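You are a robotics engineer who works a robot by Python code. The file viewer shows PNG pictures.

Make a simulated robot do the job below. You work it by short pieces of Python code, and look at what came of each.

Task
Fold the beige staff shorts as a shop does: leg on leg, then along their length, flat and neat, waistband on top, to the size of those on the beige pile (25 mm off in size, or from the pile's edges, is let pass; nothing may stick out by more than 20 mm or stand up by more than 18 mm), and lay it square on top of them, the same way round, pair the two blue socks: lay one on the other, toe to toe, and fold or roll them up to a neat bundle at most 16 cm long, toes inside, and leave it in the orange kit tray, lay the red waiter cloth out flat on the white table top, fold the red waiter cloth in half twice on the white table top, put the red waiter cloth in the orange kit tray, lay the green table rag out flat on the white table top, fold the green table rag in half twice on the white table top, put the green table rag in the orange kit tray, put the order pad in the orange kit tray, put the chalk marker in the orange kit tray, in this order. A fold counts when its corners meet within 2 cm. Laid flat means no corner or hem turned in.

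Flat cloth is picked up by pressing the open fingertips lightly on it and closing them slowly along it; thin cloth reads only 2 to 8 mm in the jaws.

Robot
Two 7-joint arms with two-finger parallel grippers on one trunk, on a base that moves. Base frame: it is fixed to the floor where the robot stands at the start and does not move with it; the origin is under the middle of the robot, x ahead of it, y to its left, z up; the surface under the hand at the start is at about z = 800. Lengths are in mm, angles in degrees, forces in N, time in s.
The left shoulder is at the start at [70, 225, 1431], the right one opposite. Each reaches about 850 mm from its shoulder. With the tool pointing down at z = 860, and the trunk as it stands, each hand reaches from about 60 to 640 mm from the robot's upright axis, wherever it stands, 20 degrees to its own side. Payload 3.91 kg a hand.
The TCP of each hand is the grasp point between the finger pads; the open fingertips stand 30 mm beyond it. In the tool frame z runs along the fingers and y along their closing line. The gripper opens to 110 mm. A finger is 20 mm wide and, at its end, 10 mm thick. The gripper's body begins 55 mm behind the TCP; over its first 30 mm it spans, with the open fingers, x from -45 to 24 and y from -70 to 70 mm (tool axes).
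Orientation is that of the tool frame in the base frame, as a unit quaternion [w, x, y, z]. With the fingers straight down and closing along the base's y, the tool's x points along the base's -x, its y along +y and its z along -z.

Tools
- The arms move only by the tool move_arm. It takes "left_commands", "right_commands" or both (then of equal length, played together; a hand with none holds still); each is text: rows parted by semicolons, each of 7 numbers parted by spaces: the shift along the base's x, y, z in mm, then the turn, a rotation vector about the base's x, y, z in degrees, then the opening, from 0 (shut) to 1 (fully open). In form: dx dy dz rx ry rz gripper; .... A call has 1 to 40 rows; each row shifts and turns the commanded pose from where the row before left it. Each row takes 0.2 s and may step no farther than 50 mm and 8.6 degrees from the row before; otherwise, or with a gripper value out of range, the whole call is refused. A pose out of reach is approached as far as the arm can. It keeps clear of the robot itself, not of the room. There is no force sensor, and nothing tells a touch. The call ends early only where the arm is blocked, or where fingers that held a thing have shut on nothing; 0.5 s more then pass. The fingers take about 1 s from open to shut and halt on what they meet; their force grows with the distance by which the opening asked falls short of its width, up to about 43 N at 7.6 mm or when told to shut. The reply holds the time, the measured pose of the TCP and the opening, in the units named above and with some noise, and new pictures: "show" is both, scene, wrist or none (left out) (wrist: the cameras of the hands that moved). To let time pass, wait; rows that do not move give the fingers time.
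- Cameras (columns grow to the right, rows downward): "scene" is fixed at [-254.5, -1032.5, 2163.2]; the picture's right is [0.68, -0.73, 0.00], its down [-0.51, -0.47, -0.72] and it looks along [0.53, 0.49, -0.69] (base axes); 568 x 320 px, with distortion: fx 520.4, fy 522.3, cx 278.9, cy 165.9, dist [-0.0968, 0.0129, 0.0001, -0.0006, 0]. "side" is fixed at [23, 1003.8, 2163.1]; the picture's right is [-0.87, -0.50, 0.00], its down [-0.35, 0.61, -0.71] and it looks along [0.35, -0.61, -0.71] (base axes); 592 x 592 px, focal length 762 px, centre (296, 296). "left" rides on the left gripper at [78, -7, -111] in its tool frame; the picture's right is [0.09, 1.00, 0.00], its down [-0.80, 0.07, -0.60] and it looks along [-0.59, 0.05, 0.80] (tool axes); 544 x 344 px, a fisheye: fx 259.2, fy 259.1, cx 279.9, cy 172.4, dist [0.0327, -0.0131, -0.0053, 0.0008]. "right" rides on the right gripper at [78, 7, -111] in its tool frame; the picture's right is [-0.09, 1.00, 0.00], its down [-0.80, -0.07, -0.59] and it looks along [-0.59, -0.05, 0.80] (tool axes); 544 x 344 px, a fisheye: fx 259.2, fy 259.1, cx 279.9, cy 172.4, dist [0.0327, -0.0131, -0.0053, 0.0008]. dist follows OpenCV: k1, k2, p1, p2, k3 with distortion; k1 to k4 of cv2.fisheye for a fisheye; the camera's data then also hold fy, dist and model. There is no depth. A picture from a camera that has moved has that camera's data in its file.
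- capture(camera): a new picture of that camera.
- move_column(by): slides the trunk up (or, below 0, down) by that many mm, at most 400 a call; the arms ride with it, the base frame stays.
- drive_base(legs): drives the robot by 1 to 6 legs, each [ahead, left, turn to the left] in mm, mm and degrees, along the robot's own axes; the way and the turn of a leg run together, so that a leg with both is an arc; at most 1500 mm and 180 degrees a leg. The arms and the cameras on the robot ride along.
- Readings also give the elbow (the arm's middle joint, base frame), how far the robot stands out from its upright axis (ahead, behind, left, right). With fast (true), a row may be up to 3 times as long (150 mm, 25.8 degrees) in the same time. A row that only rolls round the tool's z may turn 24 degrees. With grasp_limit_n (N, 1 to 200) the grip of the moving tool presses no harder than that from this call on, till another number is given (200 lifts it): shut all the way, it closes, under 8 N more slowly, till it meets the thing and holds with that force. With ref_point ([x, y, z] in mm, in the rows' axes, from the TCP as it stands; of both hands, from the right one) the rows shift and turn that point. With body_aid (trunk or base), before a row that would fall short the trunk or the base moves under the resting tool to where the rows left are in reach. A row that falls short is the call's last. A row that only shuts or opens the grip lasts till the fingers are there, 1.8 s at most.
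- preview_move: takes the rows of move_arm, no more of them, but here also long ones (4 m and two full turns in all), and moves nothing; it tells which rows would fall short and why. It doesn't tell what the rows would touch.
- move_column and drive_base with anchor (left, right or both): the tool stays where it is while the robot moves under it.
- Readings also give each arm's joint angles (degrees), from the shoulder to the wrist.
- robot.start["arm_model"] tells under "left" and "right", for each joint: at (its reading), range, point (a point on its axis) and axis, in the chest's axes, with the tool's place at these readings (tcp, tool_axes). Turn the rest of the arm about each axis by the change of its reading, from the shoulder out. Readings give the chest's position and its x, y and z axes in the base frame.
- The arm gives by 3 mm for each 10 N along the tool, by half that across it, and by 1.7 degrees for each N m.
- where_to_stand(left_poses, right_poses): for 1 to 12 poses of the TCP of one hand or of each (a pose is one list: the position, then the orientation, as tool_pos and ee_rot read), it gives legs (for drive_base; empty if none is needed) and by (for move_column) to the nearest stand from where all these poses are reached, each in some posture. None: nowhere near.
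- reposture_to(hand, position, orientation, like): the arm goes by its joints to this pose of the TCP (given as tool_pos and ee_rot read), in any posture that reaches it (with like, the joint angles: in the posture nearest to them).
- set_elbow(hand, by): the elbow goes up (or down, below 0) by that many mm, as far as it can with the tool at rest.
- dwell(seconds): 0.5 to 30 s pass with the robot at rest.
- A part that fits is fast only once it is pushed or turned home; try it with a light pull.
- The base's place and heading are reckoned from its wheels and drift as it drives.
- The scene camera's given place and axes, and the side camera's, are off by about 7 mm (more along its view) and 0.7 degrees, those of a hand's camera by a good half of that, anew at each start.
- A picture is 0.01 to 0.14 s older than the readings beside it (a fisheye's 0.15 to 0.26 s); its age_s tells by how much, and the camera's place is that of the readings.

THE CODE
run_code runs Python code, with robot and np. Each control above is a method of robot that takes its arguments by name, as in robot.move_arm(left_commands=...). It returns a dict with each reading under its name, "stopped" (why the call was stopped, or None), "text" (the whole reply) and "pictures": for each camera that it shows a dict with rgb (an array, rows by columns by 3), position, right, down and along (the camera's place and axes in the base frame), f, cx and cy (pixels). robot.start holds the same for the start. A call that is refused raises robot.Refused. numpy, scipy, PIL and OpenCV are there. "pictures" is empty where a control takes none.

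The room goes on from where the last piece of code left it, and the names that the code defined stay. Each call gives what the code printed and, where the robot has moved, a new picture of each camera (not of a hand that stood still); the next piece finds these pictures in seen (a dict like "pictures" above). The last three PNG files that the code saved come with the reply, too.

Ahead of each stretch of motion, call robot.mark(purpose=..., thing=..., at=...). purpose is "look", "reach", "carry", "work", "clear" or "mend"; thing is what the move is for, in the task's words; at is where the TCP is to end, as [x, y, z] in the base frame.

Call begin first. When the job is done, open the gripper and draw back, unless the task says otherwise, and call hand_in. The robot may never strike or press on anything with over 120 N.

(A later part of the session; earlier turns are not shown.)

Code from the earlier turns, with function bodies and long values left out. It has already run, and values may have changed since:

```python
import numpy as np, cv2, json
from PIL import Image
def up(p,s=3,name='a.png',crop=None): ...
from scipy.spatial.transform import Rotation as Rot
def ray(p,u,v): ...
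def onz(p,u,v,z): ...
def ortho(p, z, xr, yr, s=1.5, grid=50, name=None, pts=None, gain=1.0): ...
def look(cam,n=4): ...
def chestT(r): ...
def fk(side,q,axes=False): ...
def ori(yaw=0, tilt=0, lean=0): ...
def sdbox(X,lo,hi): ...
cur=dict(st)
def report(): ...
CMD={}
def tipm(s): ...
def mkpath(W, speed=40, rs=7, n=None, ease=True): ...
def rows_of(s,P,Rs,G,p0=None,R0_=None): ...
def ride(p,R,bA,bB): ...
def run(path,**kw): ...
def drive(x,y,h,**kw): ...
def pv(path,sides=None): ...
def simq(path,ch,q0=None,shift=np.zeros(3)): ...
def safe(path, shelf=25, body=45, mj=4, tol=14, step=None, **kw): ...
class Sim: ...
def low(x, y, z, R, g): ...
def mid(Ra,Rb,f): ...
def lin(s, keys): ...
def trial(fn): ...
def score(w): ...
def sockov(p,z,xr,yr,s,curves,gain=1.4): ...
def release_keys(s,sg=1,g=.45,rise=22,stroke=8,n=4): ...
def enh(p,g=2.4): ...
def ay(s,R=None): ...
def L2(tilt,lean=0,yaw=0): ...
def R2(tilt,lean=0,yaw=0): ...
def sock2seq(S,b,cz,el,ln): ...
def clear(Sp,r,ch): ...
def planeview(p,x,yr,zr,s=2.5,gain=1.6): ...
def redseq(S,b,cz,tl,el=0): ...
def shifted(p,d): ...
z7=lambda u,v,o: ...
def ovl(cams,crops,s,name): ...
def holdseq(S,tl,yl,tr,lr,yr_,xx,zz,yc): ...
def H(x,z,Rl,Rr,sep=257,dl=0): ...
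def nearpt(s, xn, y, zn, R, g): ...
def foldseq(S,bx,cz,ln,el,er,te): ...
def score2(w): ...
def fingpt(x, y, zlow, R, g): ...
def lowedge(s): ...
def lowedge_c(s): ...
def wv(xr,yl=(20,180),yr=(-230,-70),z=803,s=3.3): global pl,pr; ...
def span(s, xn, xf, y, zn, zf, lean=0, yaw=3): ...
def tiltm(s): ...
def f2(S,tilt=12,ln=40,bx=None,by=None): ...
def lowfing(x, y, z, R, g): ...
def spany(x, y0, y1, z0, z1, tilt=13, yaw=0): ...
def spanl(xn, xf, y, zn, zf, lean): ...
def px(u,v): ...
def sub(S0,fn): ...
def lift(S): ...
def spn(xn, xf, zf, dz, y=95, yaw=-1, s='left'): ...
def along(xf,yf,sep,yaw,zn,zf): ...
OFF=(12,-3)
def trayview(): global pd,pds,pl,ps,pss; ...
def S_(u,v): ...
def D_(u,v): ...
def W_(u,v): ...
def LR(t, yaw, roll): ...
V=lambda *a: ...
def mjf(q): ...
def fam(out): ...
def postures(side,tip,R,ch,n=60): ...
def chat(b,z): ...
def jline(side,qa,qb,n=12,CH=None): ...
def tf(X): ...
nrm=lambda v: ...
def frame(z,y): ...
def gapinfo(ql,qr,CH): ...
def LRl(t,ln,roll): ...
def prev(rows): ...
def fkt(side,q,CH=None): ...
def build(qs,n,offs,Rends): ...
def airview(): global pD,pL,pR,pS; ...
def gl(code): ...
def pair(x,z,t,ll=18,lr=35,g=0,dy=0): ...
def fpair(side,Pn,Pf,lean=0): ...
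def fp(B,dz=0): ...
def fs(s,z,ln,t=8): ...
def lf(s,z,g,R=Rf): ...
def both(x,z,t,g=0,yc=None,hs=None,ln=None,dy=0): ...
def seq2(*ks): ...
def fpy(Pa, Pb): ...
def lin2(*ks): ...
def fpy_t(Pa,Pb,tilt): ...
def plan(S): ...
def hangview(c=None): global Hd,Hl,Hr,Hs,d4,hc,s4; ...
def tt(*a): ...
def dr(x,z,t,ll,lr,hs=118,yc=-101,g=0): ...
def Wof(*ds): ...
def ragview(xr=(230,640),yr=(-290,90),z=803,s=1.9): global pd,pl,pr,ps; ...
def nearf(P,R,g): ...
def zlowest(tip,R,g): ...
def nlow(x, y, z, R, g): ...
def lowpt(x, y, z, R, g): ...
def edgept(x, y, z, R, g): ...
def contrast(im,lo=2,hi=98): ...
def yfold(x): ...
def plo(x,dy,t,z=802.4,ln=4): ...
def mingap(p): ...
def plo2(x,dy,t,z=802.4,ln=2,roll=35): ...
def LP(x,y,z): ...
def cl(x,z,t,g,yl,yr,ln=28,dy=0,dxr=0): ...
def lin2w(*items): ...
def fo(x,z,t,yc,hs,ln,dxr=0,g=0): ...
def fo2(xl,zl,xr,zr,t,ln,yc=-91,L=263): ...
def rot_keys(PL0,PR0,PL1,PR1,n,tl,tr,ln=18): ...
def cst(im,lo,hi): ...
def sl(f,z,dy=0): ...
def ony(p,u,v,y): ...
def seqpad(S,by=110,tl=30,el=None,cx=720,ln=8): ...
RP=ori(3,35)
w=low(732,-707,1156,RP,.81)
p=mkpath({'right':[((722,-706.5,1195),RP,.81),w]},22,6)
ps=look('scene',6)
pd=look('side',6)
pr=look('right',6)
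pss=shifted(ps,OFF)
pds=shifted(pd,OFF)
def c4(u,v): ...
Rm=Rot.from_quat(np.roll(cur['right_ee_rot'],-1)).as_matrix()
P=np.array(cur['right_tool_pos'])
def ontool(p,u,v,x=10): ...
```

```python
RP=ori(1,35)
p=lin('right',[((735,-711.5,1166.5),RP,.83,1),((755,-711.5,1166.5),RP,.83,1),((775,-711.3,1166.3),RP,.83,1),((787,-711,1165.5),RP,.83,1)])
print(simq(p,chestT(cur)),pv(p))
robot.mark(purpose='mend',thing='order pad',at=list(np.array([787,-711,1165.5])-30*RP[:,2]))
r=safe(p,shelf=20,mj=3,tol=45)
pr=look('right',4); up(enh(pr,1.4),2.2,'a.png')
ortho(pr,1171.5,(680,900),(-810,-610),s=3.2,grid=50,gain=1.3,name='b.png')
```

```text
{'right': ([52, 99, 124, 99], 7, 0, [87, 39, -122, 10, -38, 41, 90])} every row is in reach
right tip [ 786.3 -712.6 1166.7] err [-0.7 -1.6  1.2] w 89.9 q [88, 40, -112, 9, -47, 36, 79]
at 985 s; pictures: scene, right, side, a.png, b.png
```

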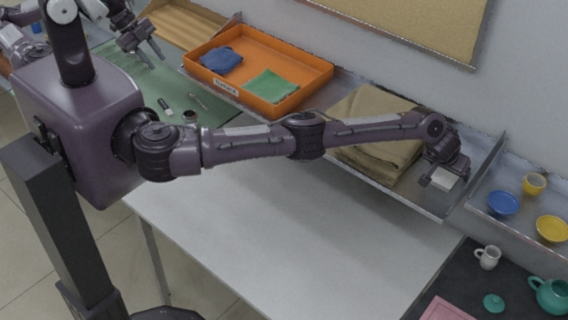

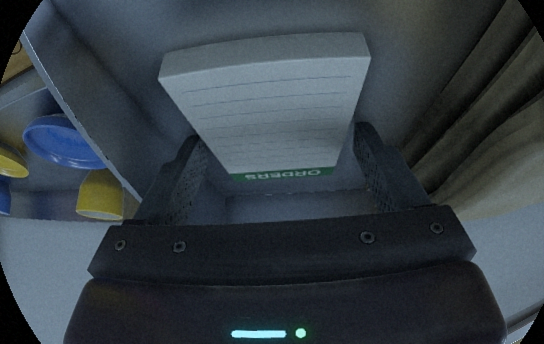

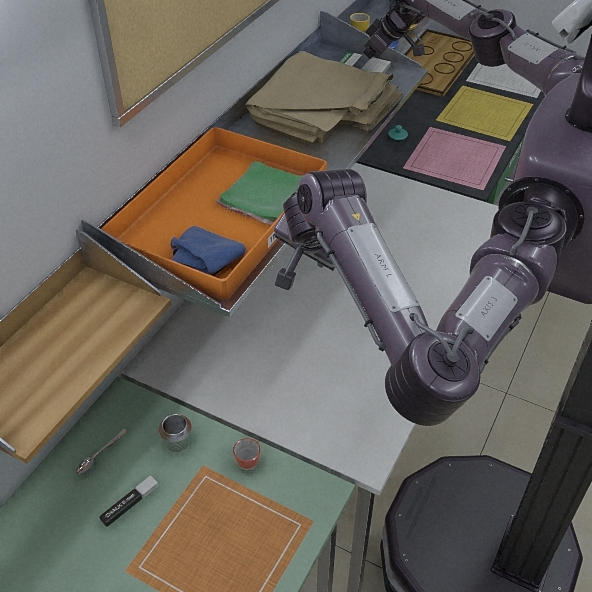

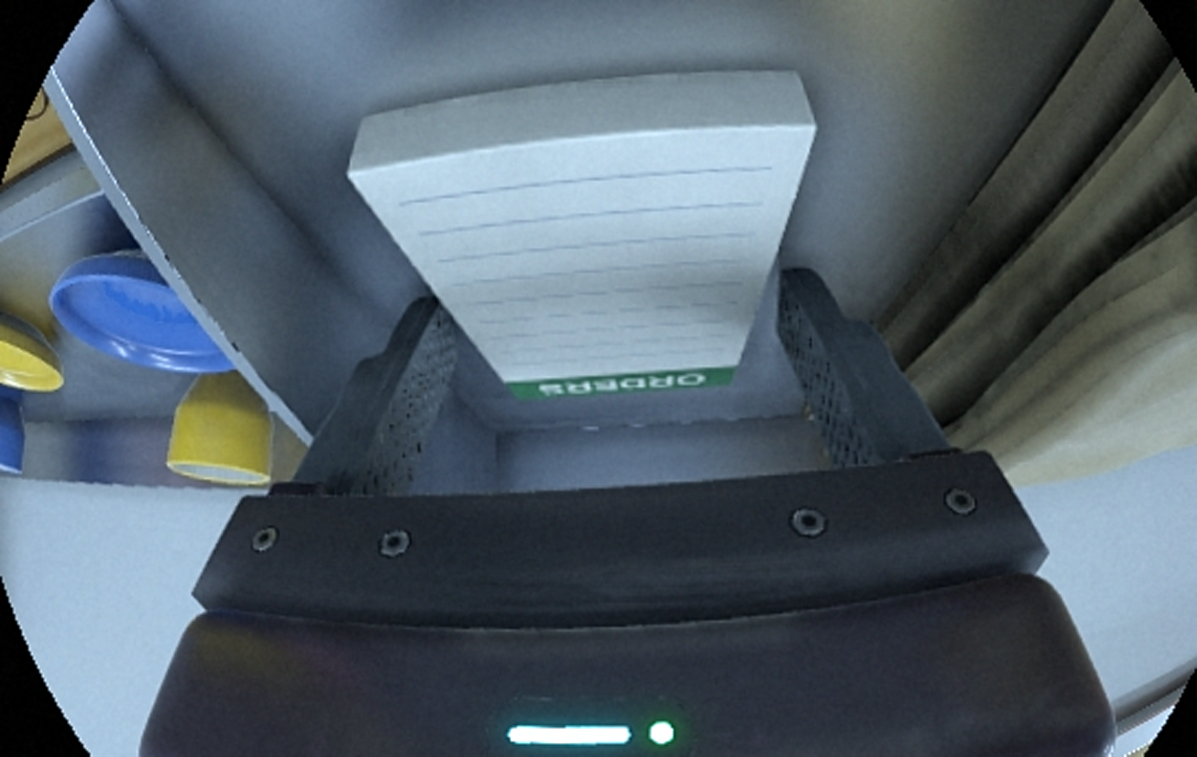

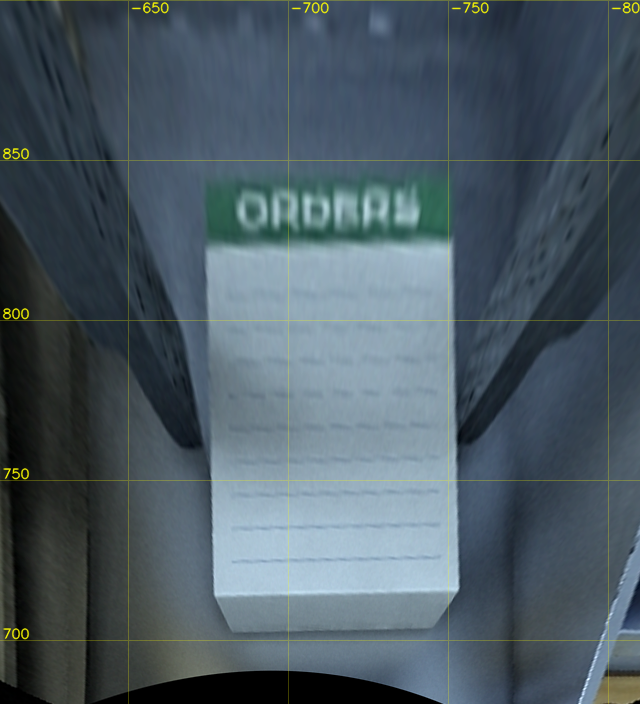

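```python
robot.mark(purpose='reach',thing='order pad',at=list(CMD['right'][0]))
r=run(lin('right',[(None,None,0.5,1)]),grasp_limit_n=28)
def seqpad2(S,by=220,cx=720,ln=8,tl=35):
    yr=-104-(by-22)
    S.arms({'right':[((778,-712,1195),RP,.5),((735,-708,1260),ori(1,tl+1,2),.5),((cx-20,-660,1303),ori(1,tl+3,ln/2),.5),((cx,-540,1308),ori(1,tl+5,ln),.5),((cx+20,yr-20,1295),ori(0,tl+5,ln),.5)]},'up')
    S.drive(80,by,0)
    S.arms({'right':[((830,22,1240),ori(0,tl),.5),((848,22,1176),ori(0,tl),.5)]},'place')
for by in (150,220,280):
    w,log=trial(lambda S:seqpad2(S,by)); print(by,w,[(l[0],l[1]['right'][1],l[1]['right'][3]) for l in log])
pr=look('right',3); up(enh(pr,1.4),2,'a.png')
print({k:cur[k] for k in cur if 'stand' in k or 'out' in k})
```

```text
right tip [ 786.6 -711.8 1166.5] err [-0.3 -0.8  1.1] w 74.3 q [88, 40, -114, 9, -45, 37, 81]
150 {'shelf': 70, 'table': 99, 'body': 98, 'mj': 0, 'err': 111, 'gap': 310} [('up', 0, [104, -7, -96, 2, -84, 9, 102]), ('drive', 0, [104, -7, -96, 2, -84, 9, 102]), ('place', 0, [91, -10, -105, 2, -65, 7, 107])]
220 {'shelf': 70, 'table': 99, 'body': 99, 'mj': 0, 'err': 111, 'gap': 310} [('up', 0, [104, 1, -106, 2, -84, 24, 94]), ('drive', 0, [104, 1, -106, 2, -84, 24, 94]), ('place', 0, [91, 0, -82, 2, -67, -9, 90])]
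280 {'shelf': 65, 'table': 99, 'body': 99, 'mj': 0, 'err': 106, 'gap': 310} [('up', 0, [100, 16, -41, 2, -84, -35, 72]), ('drive', 0, [100, 16, -41, 2, -84, -35, 72]), ('place', 0, [90, 7, -73, 2, -64, -13, 79])]
{'stands out': [720.0, 260.0, 590.0, 660.0], "left joints allow a turn about the tool's z of": [210.0, -120.0], "right joints allow a turn about the tool's z of": [90.0, -280.0], 'right hand out of reach, approached as far as the arm can': "row 5 (row 5: the arm would meet the robot's body; short by 3.0 mm and 0.0 degrees)", 'left hand out of reach, approached as far as the arm can': 'row 1'}
at 987 s; pictures: scene, right, side, a.png
```

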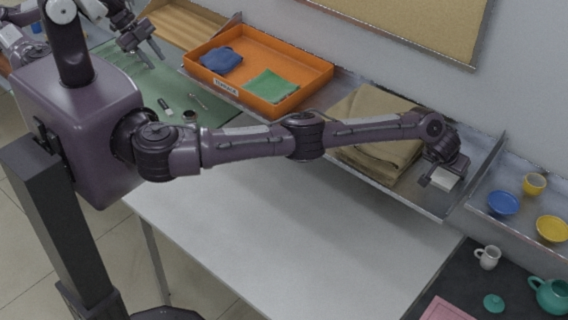

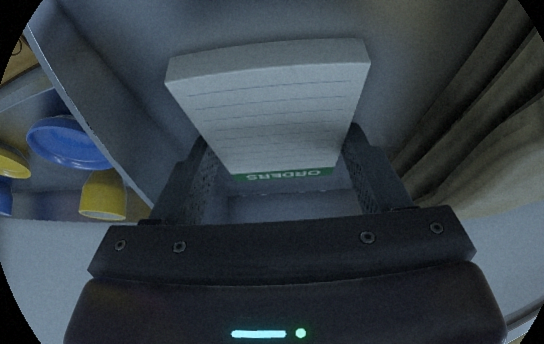

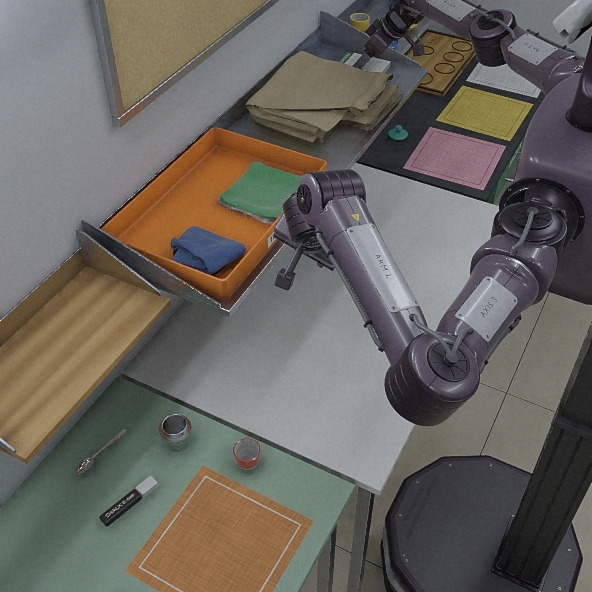

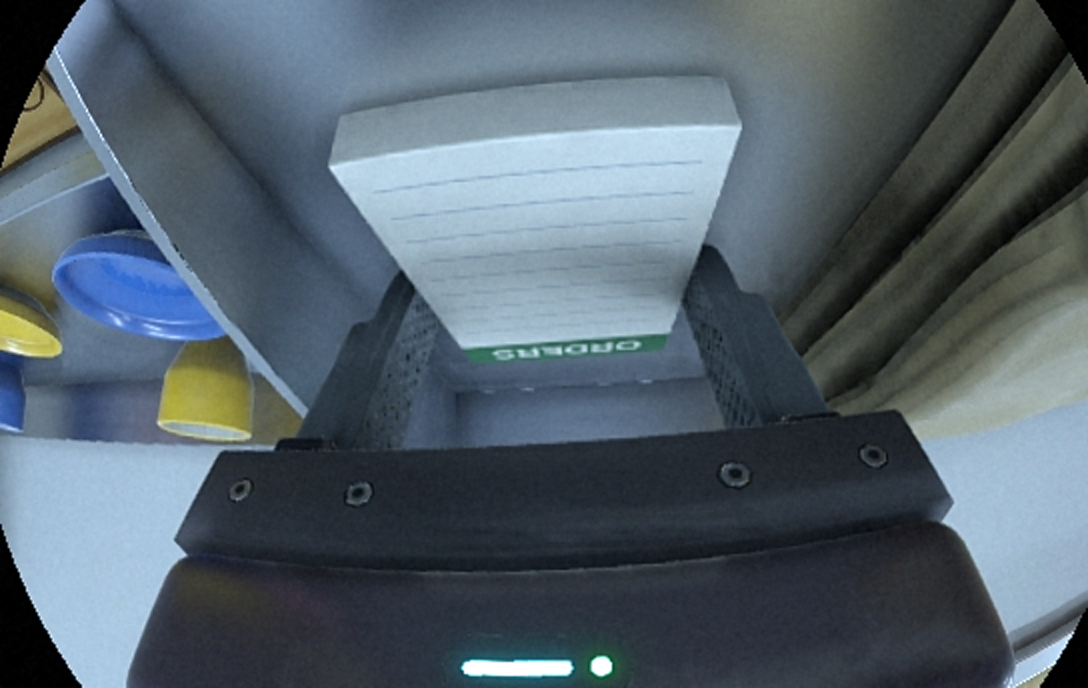

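```python
q=np.array(cur['right_joint angles'],float); print(q)
for j4 in (2,5,8,11,14,17,20,25,30):
    qq=q.copy(); qq[3]=j4; P,t,R=fk('right',qq); print(j4,np.linalg.norm(P[5]-P[1]).round(1),end='; ')
tl=35;cx=720;ln=8;by=220;yr=-104-(by-22)
p=mkpath({'right':[((778,-712,1195),RP,.5),((735,-708,1260),ori(1,tl+1,2),.5),((cx-20,-660,1303),ori(1,tl+3,ln/2),.5),((cx,-540,1308),ori(1,tl+5,ln),.5),((cx+20,yr-20,1295),ori(0,tl+5,ln),.5)]},32,6)
print(len(p['right'][0])); print(robot.preview_move(right_commands=rows_of('right',*p['right']))['text'])
q2=q.copy(); q2[3]=16
print(simq(p,chestT(cur),q0={'right':q2}))
```

```text
[  88.    39.6 -114.2    9.2  -45.4   37.2   80.6]
2 640.4; 5 641.0; 8 641.1; 11 640.7; 14 640.0; 17 638.8; 20 637.1; 25 633.4; 30 628.6; 18
every row is in reach
{'right': ([69, 99, 129, 99], 11, 0, [97, 52, -83, 96, -67, -17, 133])}
at 987 s; pictures: scene, side
```

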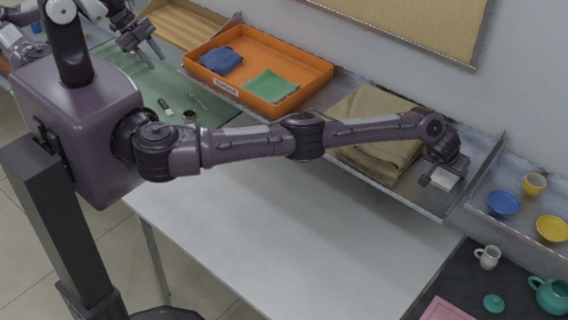

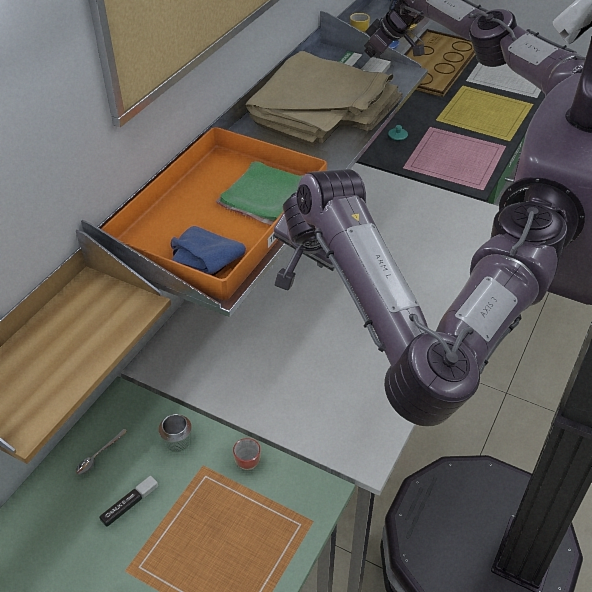

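```python
pd=look('side',8); pds=shifted(pd,OFF); ps=look('scene',6); pss=shifted(ps,OFF)
up(enh(pd,1.7),4,'a.png',(290,400,592,592))
a=ortho(pds,0,(-250,500),(-450,450),s=1.0,grid=100,gain=1.8)
b=ortho(pss,0,(-450,500),(-450,900),s=0.8,grid=100,gain=1.4,name='c.png')
Image.fromarray(a).save('b.png')
print(robot.start['stands out'] if 'stands out' in robot.start else None)
```

```text
[530.0, 260.0, 310.0, 460.0]
at 987 s; pictures: a.png, c.png, b.png
```

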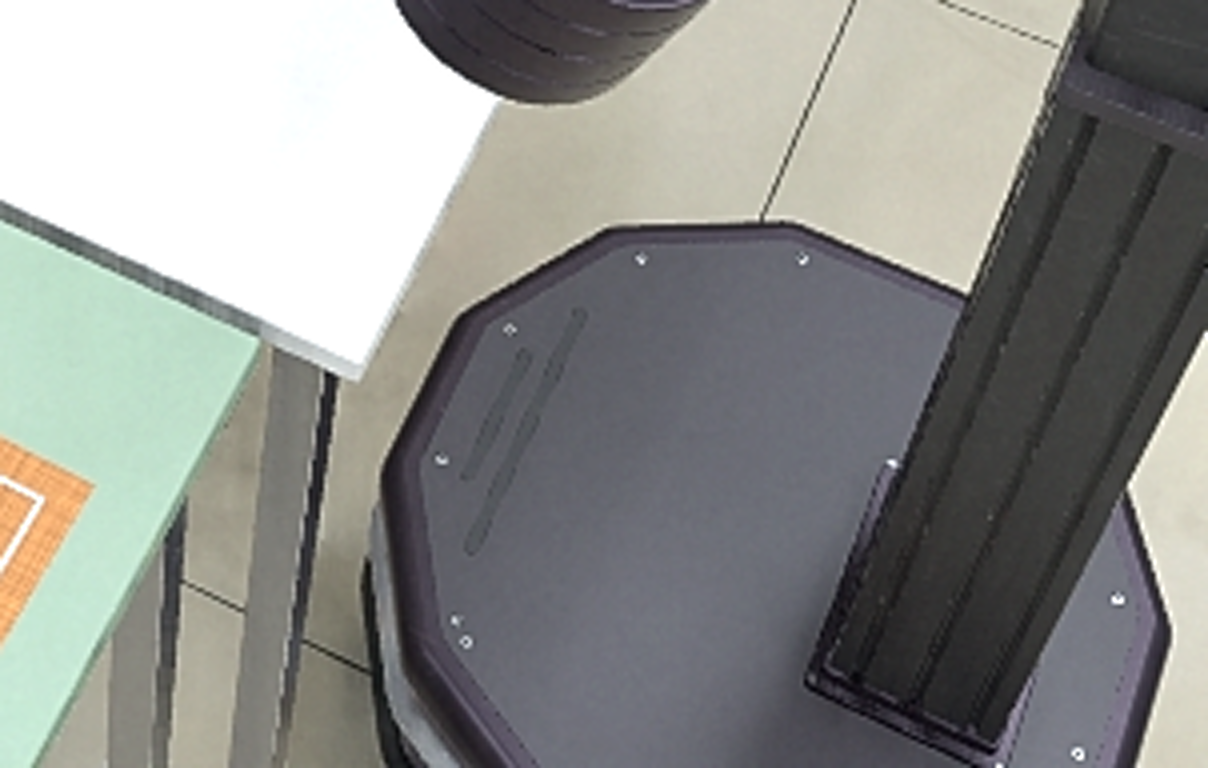

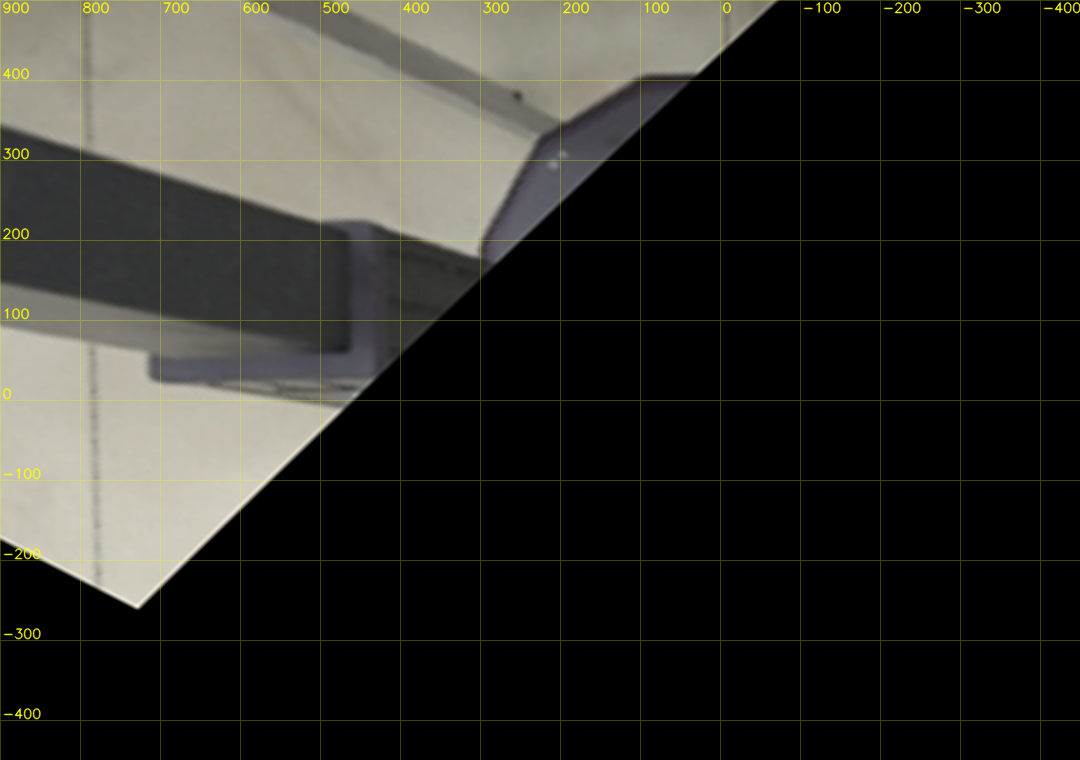

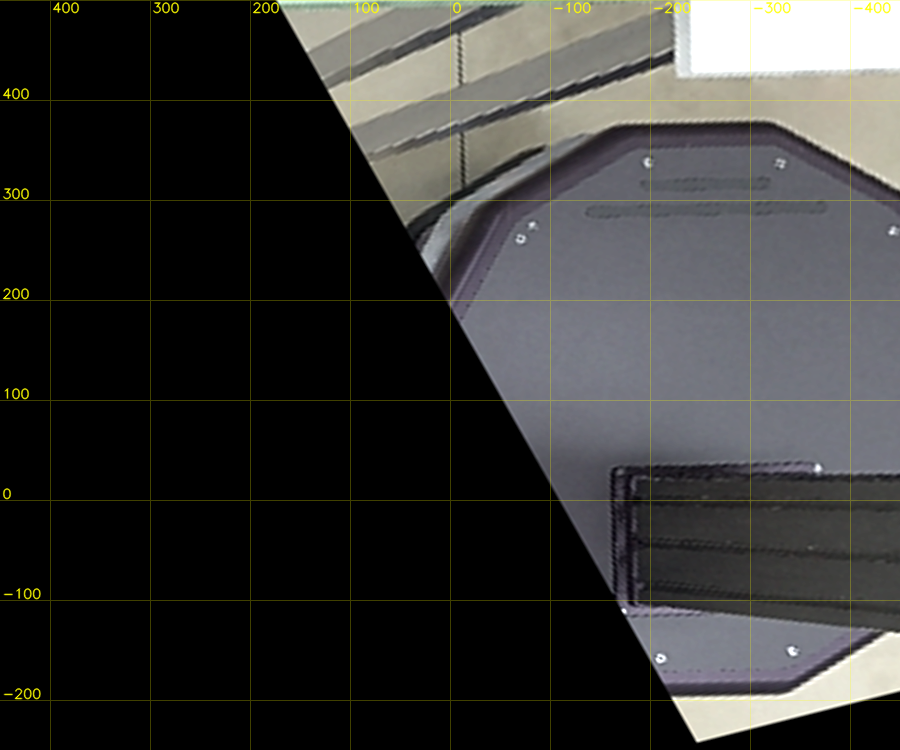

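```python
clear0=clear if 'clear0' not in globals() else clear0
def clear(Sp,r,ch):
    sh,tb,wl,bd=clear0(Sp,r,ch)
    ex=np.minimum(sdbox(Sp,(690,235,1128),(930,950,1160)),sdbox(Sp,(640,222,1136),(930,240,1215)))-r
    cups=np.minimum(sdbox(Sp,(668,293,797),(732,357,865)),sdbox(Sp,(527,262,797),(583,318,855)))-r
    return np.minimum(sh,ex),np.minimum(tb,cups),wl,bd
def seqpad3(S,b,tl=35,ln=8,cx=720):
    S.q['right'][3]=16
    h=b[2]
    # the pose before the drive that rides to just in front of the place
    pt,Rt=ride(V(770,-5,1290),ori(0,tl+3,ln),np.array(b,float),S.b)
    S.arms({'right':[((775,-711,1192),RP,.5),((735,-708,1260),ori(1,tl+1,2),.5),((cx-20,-660,1303),ori(1,tl+3,ln/2),.5),((cx,-540,1308),mid(ori(1,tl+5,ln),Rt,.4),.5),(pt,Rt,.5)]},'up')
    S.drive(*b)
    S.arms({'right':[((835,20,1240),ori(0,tl),.5),((848,22,1176),ori(0,tl),.5)]},'place')
for b in [(80,-104,20),(80,-30,0),(80,-30,10),(80,-30,20),(80,-30,30),(60,0,15),(60,0,25),(40,60,15)]:
    try:
        w,log=trial(lambda S:seqpad3(S,b)); print(b,w,[(l[0],l[1]['right'][1],l[1]['right'][3]) for l in log if l[0]!='drive'])
    except Exception as e: print(b,repr(e))
```

```text
(80, -104, 20) {'shelf': 47, 'table': 99, 'body': 99, 'mj': 3, 'err': 0, 'gap': 310} [('up', 3, [98, 28, -85, 80, -81, -28, 161]), ('place', 5, [90, 9, -95, 41, -65, -24, 139])]
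(80, -30, 0) {'shelf': 47, 'table': 99, 'body': 87, 'mj': 0, 'err': 0, 'gap': 232} [('up', 11, [98, 10, -86, 67, -71, -23, 146]), ('place', 0, [85, -21, -62, 4, -46, -37, 90])]
(80, -30, 10) {'shelf': 47, 'table': 99, 'body': 99, 'mj': 8, 'err': 0, 'gap': 310} [('up', 8, [98, 26, -85, 80, -76, -25, 152]), ('place', 9, [90, 4, -95, 40, -62, -21, 132])]
(80, -30, 20) {'shelf': 47, 'table': 99, 'body': 99, 'mj': 3, 'err': 0, 'gap': 310} [('up', 3, [98, 41, -84, 91, -80, -27, 158]), ('place', 5, [90, 24, -93, 59, -66, -26, 140])]
(80, -30, 30) {'shelf': 47, 'table': 99, 'body': 99, 'mj': 0, 'err': 0, 'gap': 310} [('up', 0, [98, 58, -83, 101, -84, -27, 162]), ('place', 1, [89, 43, -91, 73, -69, -30, 145])]
(60, 0, 15) {'shelf': 47, 'table': 99, 'body': 99, 'mj': 8, 'err': 0, 'gap': 310} [('up', 8, [97, 37, -84, 84, -76, -25, 150]), ('place', 9, [90, 17, -93, 48, -62, -23, 131])]
(60, 0, 25) {'shelf': 47, 'table': 99, 'body': 99, 'mj': 4, 'err': 0, 'gap': 310} [('up', 4, [98, 54, -83, 95, -79, -26, 154]), ('place', 5, [89, 37, -92, 65, -65, -27, 137])]
(40, 60, 15) {'shelf': 47, 'table': 99, 'body': 99, 'mj': 10, 'err': 0, 'gap': 310} [('up', 11, [97, 45, -83, 84, -73, -23, 142]), ('place', 12, [89, 25, -92, 50, -60, -21, 125])]
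at 987 s; pictures: none, as the robot has not moved
```

```python
M=V(703,486,803)
def scan(side,tip,R,ch,n=24):
    o=postures(side,V(*tip),R,ch,n)
    o=[x for x in o if x[2][0]>15 and x[2][1]>5 and x[2][3]>45]
    o.sort(key=lambda x:-x[0])
    return [(int(x[0]),x[1].round().astype(int).tolist(),[int(c) for c in x[2]]) for x in o[:1]]
for b in [(78,-40,10),(78,-40,-5)]:
  for cz in (1280,1180):
    for tl,ln in [(10,0),(20,0),(20,-15),(20,15),(10,-20),(30,0)]:
        print(b,cz,tl,ln,scan('left',M,L2(tl,ln,-14),chat(b,cz),14))
```

```text
(78, -40, 10) 1280 10 0 []
(78, -40, 10) 1280 20 0 []
(78, -40, 10) 1280 20 -15 [(36, [41, 15, 5, 39, -13, -56, -112], [99, 49, 166, 99])]
(78, -40, 10) 1280 20 15 []
(78, -40, 10) 1280 10 -20 [(26, [49, 16, -11, 29, -9, -59, -105], [82, 49, 148, 99])]
(78, -40, 10) 1280 30 0 [(21, [72, 31, -125, 26, -17, 32, 4], [114, 40, 182, 99])]
(78, -40, 10) 1180 10 0 [(3, [72, 20, 4, 5, -27, -69, -109], [66, 68, 140, 99])]
(78, -40, 10) 1180 20 0 [(22, [53, 9, 28, 42, 9, -80, -149], [87, 55, 161, 99])]
(78, -40, 10) 1180 20 -15 [(29, [79, 40, -92, 46, -54, -8, -16], [70, 49, 166, 99])]
(78, -40, 10) 1180 20 15 []
(78, -40, 10) 1180 10 -20 [(36, [55, 25, -20, 40, -47, -66, -68], [82, 49, 148, 99])]
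(78, -40, 10) 1180 30 0 [(33, [85, 43, -114, 45, -37, 23, -8], [104, 40, 182, 99])]
(78, -40, -5) 1280 10 0 [(7, [69, 35, -130, 10, -40, 46, -3], [26, 68, 140, 99])]
(78, -40, -5) 1280 20 0 [(40, [36, 23, 44, 42, -20, -71, -128], [87, 55, 161, 99])]
(78, -40, -5) 1280 20 -15 [(51, [22, 29, 20, 56, -32, -57, -91], [99, 49, 166, 99])]
(78, -40, -5) 1280 20 15 []
(78, -40, -5) 1280 10 -20 [(36, [36, 44, -20, 45, -47, -49, -56], [72, 49, 148, 99])]
(78, -40, -5) 1280 30 0 [(42, [31, 23, 50, 44, -37, -62, -118], [119, 40, 182, 99])]
(78, -40, -5) 1180 10 0 [(24, [48, 36, 27, 34, -59, -80, -83], [66, 68, 140, 99])]
(78, -40, -5) 1180 20 0 [(28, [38, 22, 47, 56, -37, -86, -112], [87, 55, 161, 99])]
(78, -40, -5) 1180 20 -15 [(28, [62, 68, -71, 65, -56, -15, -16], [71, 49, 166, 99])]
(78, -40, -5) 1180 20 15 [(22, [50, 28, 53, 37, -18, -92, -136], [87, 54, 154, 99])]
(78, -40, -5) 1180 10 -20 [(35, [30, 33, 15, 62, -49, -78, -76], [82, 49, 148, 99])]
(78, -40, -5) 1180 30 0 [(30, [38, 13, 58, 65, -23, -84, -134], [118, 40, 182, 99])]
at 987 s; pictures: none, as the robot has not moved
```

```python
B1=(78,-35,9)
w,log=trial(lambda S:seqpad3(S,B1,37,10)); print(w,[(l[0],l[1]['right'][1],l[1]['right'][3]) for l in log if l[0]!='drive'])
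tl=35;ln=10;cx=725
pt,Rt=ride(V(775,-5,1290),ori(0,tl+3,ln),np.array(B1,float),list(cur['robot x, y, heading'])); print(pt)
p=mkpath({'right':[((775,-711,1192),RP,.5),((738,-708,1260),ori(1,tl+1,2),.5),((cx-15,-660,1303),ori(1,tl+3,ln/2),.5),((cx,-540,1308),mid(ori(1,tl+5,ln),Rt,.4),.5),(pt,Rt,.5)]},32,6)
q2=np.array(cur['right_joint angles'],float); q2[3]=16
o=simq(p,chestT(cur),q0={'right':q2}); t=pv(p); print(len(p['right'][0]),o,t)
assert 'every row' in t and o['right'][0][0]>30 and o['right'][2]<2
robot.mark(purpose='carry',thing='order pad',at=list(np.array([848,22,1176])-30*ori(0,35)[:,2]))
r=run(p); report()
```

```text
{'shelf': 43, 'table': 99, 'body': 99, 'mj': 10, 'err': 0, 'gap': 302} [('up', 11, [97, 25, -85, 81, -73, -27, 153]), ('place', 12, [90, 2, -96, 40, -60, -22, 132])]
[ 772.94057551 -188.74103083 1290.        ]
22 {'right': ([68, 99, 131, 99], 11, 0, [99, 25, -87, 79, -73, -23, 153])} every row is in reach
right tip [ 771.  -188.  1291.1] err [-1.9  0.7  1.1] w 74.3 q [100, 26, -87, 81, -73, -23, 154]
left shelf,table,wall,body [175, 99, 356, 99] elbow [184.0, 421.0, 1443.0]
right shelf,table,wall,body [115, 99, 148, 99] elbow [426.0, -440.0, 1486.0]
arms 307
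at 992 s; pictures: scene, right, side
```

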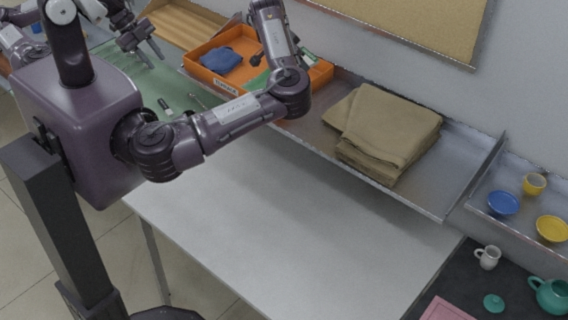

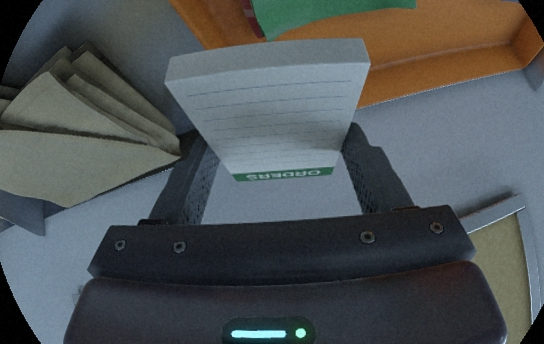

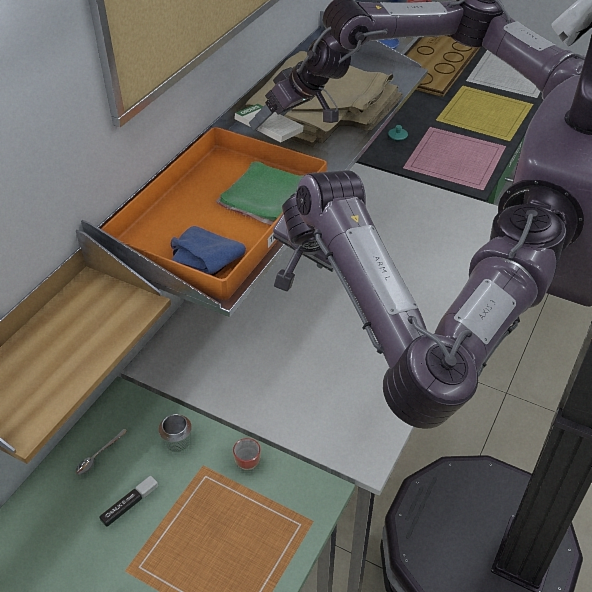

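```python
robot.mark(purpose='carry',thing='order pad',at=list(np.array([848,22,1176])-30*ori(0,35)[:,2]))
r=drive(*B1); print(r['stopped'],cur['robot x, y, heading']); report()
pr=look('right',5); pl=look('left',5); pd=look('side',6); ps=look('scene',6)
a=ortho(pr,1167,(600,950),(-250,260),s=1.8,grid=50,gain=1.2)
b=ortho(shifted(pd,OFF),1167,(600,950),(-250,260),s=1.8,grid=50,gain=1.2)
Image.fromarray(np.vstack([a,b])).save('a.png'); print(tipm('right'),tipm('left'))
```

```text
left [441.1, 287.9, 1304.8] w 32.8 q [87.6, 87.9, -66.9, 127.2, -74.2, 25.2, 44.5]
right [753.1, -2.0, 1314.9] w 74.3 q [100.1, 25.4, -87.1, 80.8, -73.4, -22.8, 154.1]
base [80.3, -30.3, 9.2] chest [84.3, -23.0, 1436.4] t 994.1
None [80.3, -30.3, 9.2]
left shelf,table,wall,body [221, 99, 412, 99] elbow [95.0, 501.0, 1443.0]
right shelf,table,wall,body [115, 99, 147, 99] elbow [474.0, -308.0, 1487.0]
arms 306
[ 771.59641742    1.99462863 1291.62070696] [ 450.25607825  274.05698175 1279.80926018]
at 994 s; pictures: scene, right, left, side, a.png
```

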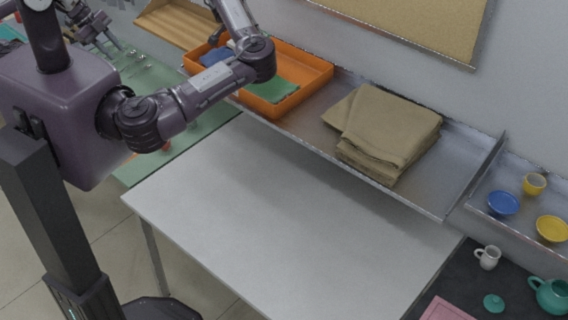

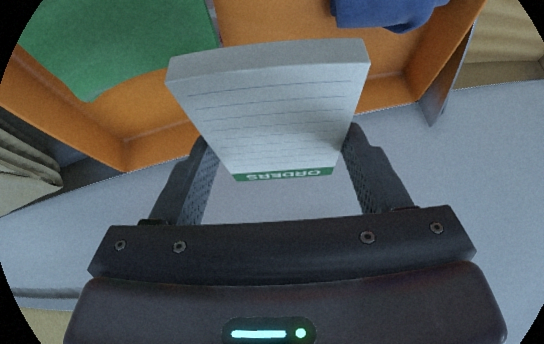

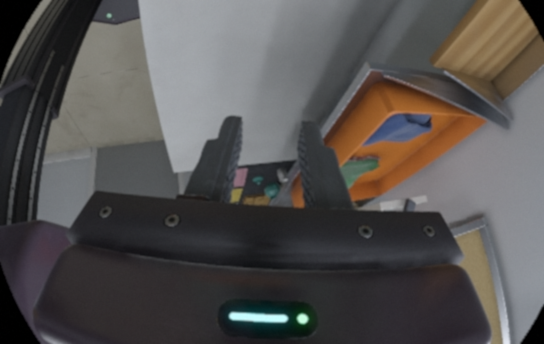

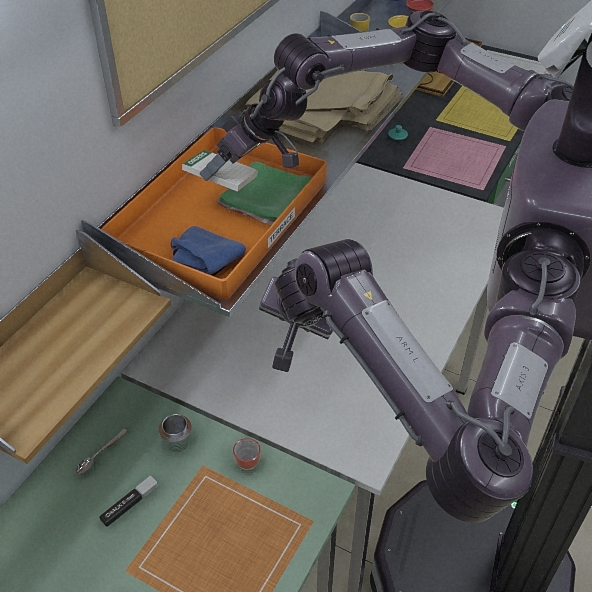

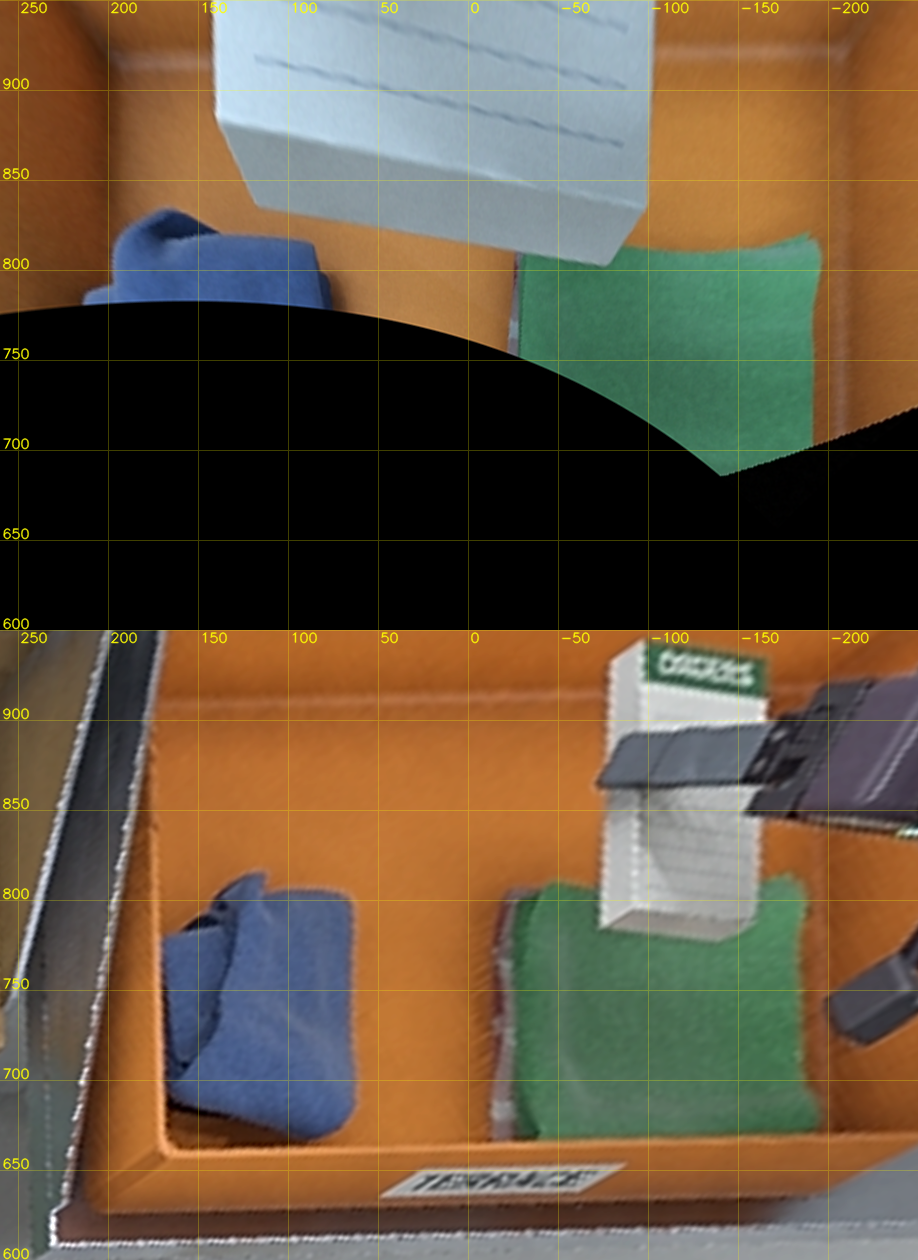

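```python
RQ=ori(1,35)
p=mkpath({'right':[((835,20,1245),ori(1,36,2),.5),((852,23,1198),RQ,.5),((855,23,1171.5),RQ,.5)]},[30,22,12],6)
print(len(p['right'][0]),simq(p,chestT(cur)),pv(p))
robot.mark(purpose='carry',thing='order pad',at=list(np.array([855,23,1171.5])-30*RQ[:,2]))
r=safe(p,shelf=15,mj=3,tol=45)
pr=look('right',5); pd=look('side',6)
up(enh(pr,1.3),2.2,'a.png'); up(enh(pd,1.2),5,'b.png',(110,110,330,300))
```

```text
9 {'right': ([52, 99, 56, 99], 12, 0, [91, 2, -98, 37, -59, -16, 131])} every row is in reach
right tip [ 856.6   17.2 1171.8] err [ 1.6 -5.8  0.3] w 74.3 q [90, 3, -96, 39, -60, -19, 131]
at 996 s; pictures: scene, right, left, side, a.png, b.png
```

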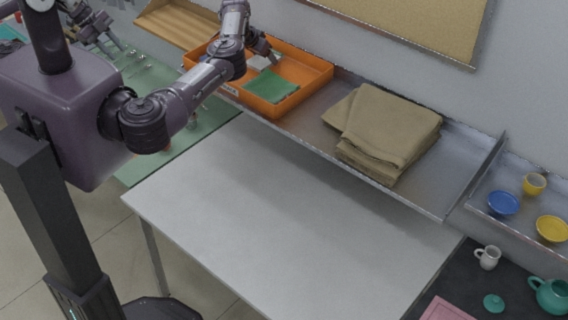

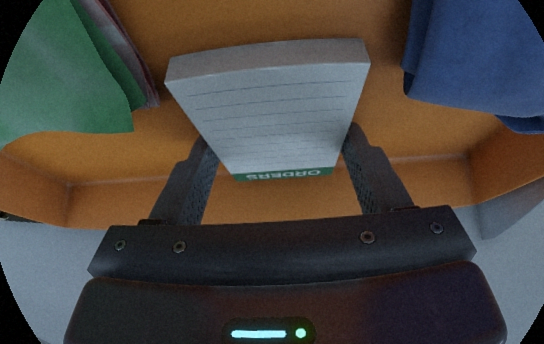

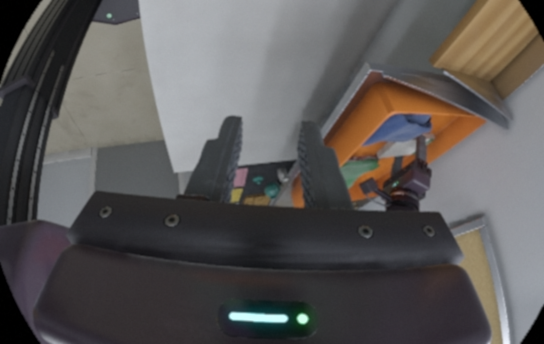

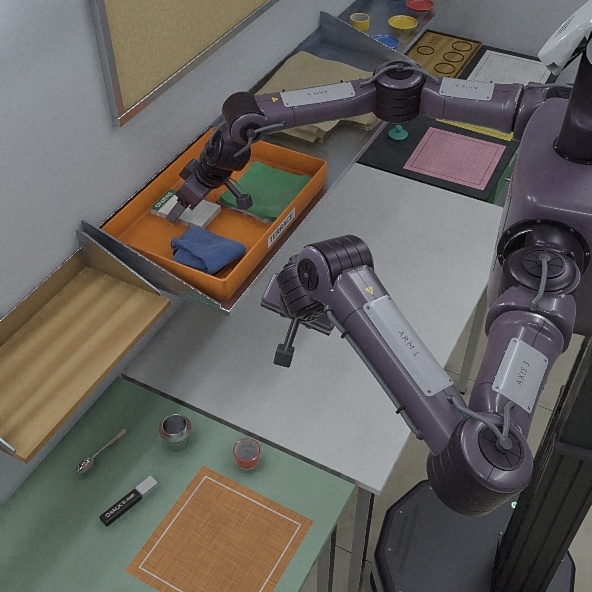

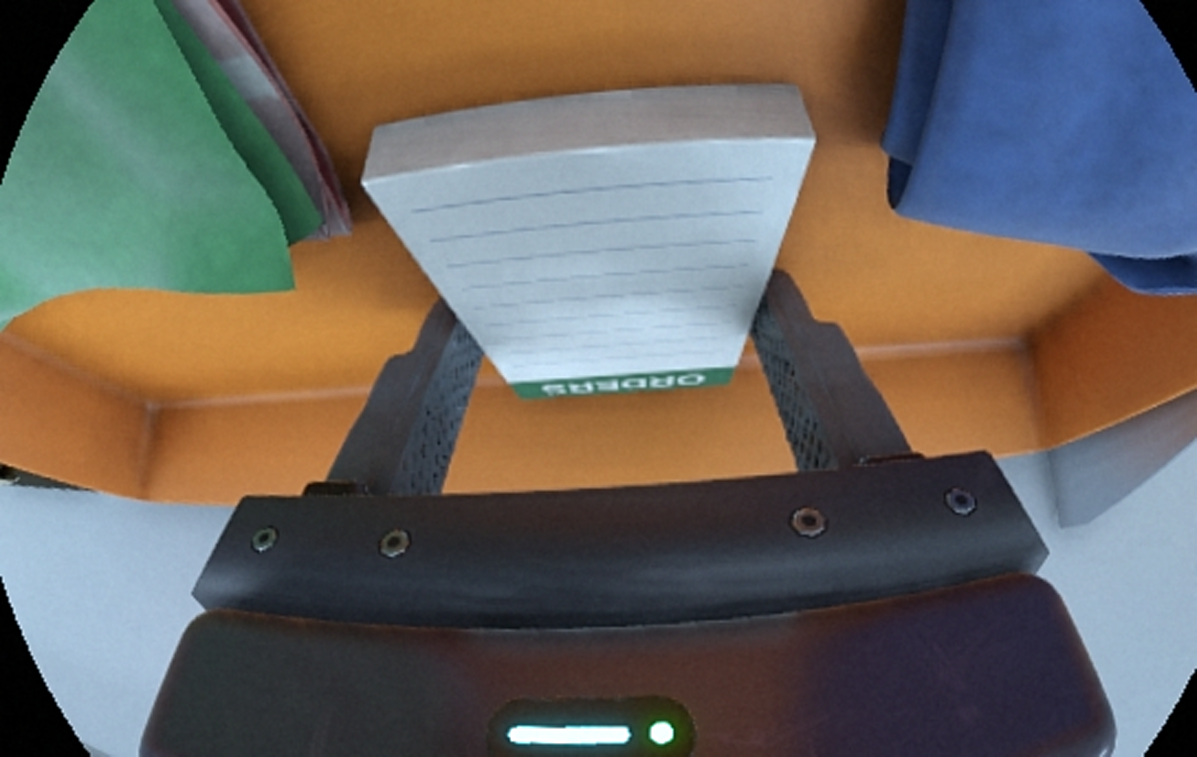

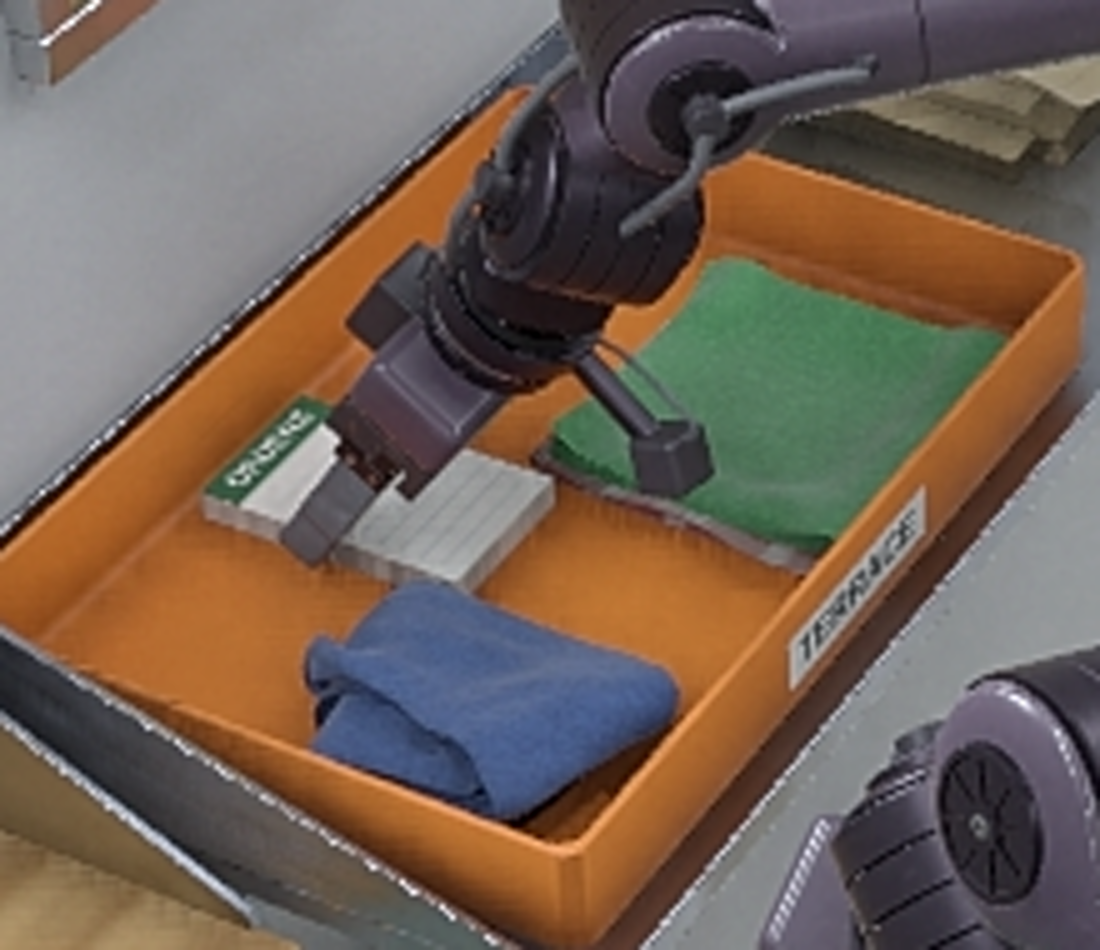

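```python
print(cur['robot x, y, heading'],cur['chest position'],pr['position'])
def c22(u,v): return (u+.5)/2.2-.5,(v+.5)/2.2-.5
for z in (1158,1161,1164,1167,1170):
    print(z,[onz(pr,*c22(*q),z).round().tolist()[:2] for q in[(152,407),(1028,345),(862,352)]],'pad bottom',[onz(pr,*c22(*q),z).round().tolist()[:2] for q in[(375,128),(800,86)]])
a=ortho(pr,1166,(720,950),(-230,230),s=2.4,grid=50,gain=1.3,name='a.png')
```

```text
[77.3, -31.6, 9.2] [85.7, -28.9, 1436.5] [ 719.4628497    21.99069698 1238.64893629]
1158 [[947.0, -246.0], [945.0, 217.0], [941.0, 121.0]] pad bottom [[794.0, -25.0], [793.0, 57.0]]
1161 [[939.0, -236.0], [937.0, 209.0], [933.0, 117.0]] pad bottom [[791.0, -23.0], [790.0, 56.0]]
1164 [[930.0, -226.0], [929.0, 202.0], [924.0, 113.0]] pad bottom [[788.0, -21.0], [788.0, 54.0]]
1167 [[922.0, -216.0], [920.0, 195.0], [916.0, 110.0]] pad bottom [[786.0, -20.0], [785.0, 53.0]]
1170 [[913.0, -206.0], [912.0, 188.0], [908.0, 106.0]] pad bottom [[783.0, -18.0], [782.0, 52.0]]
at 996 s; pictures: a.png
```

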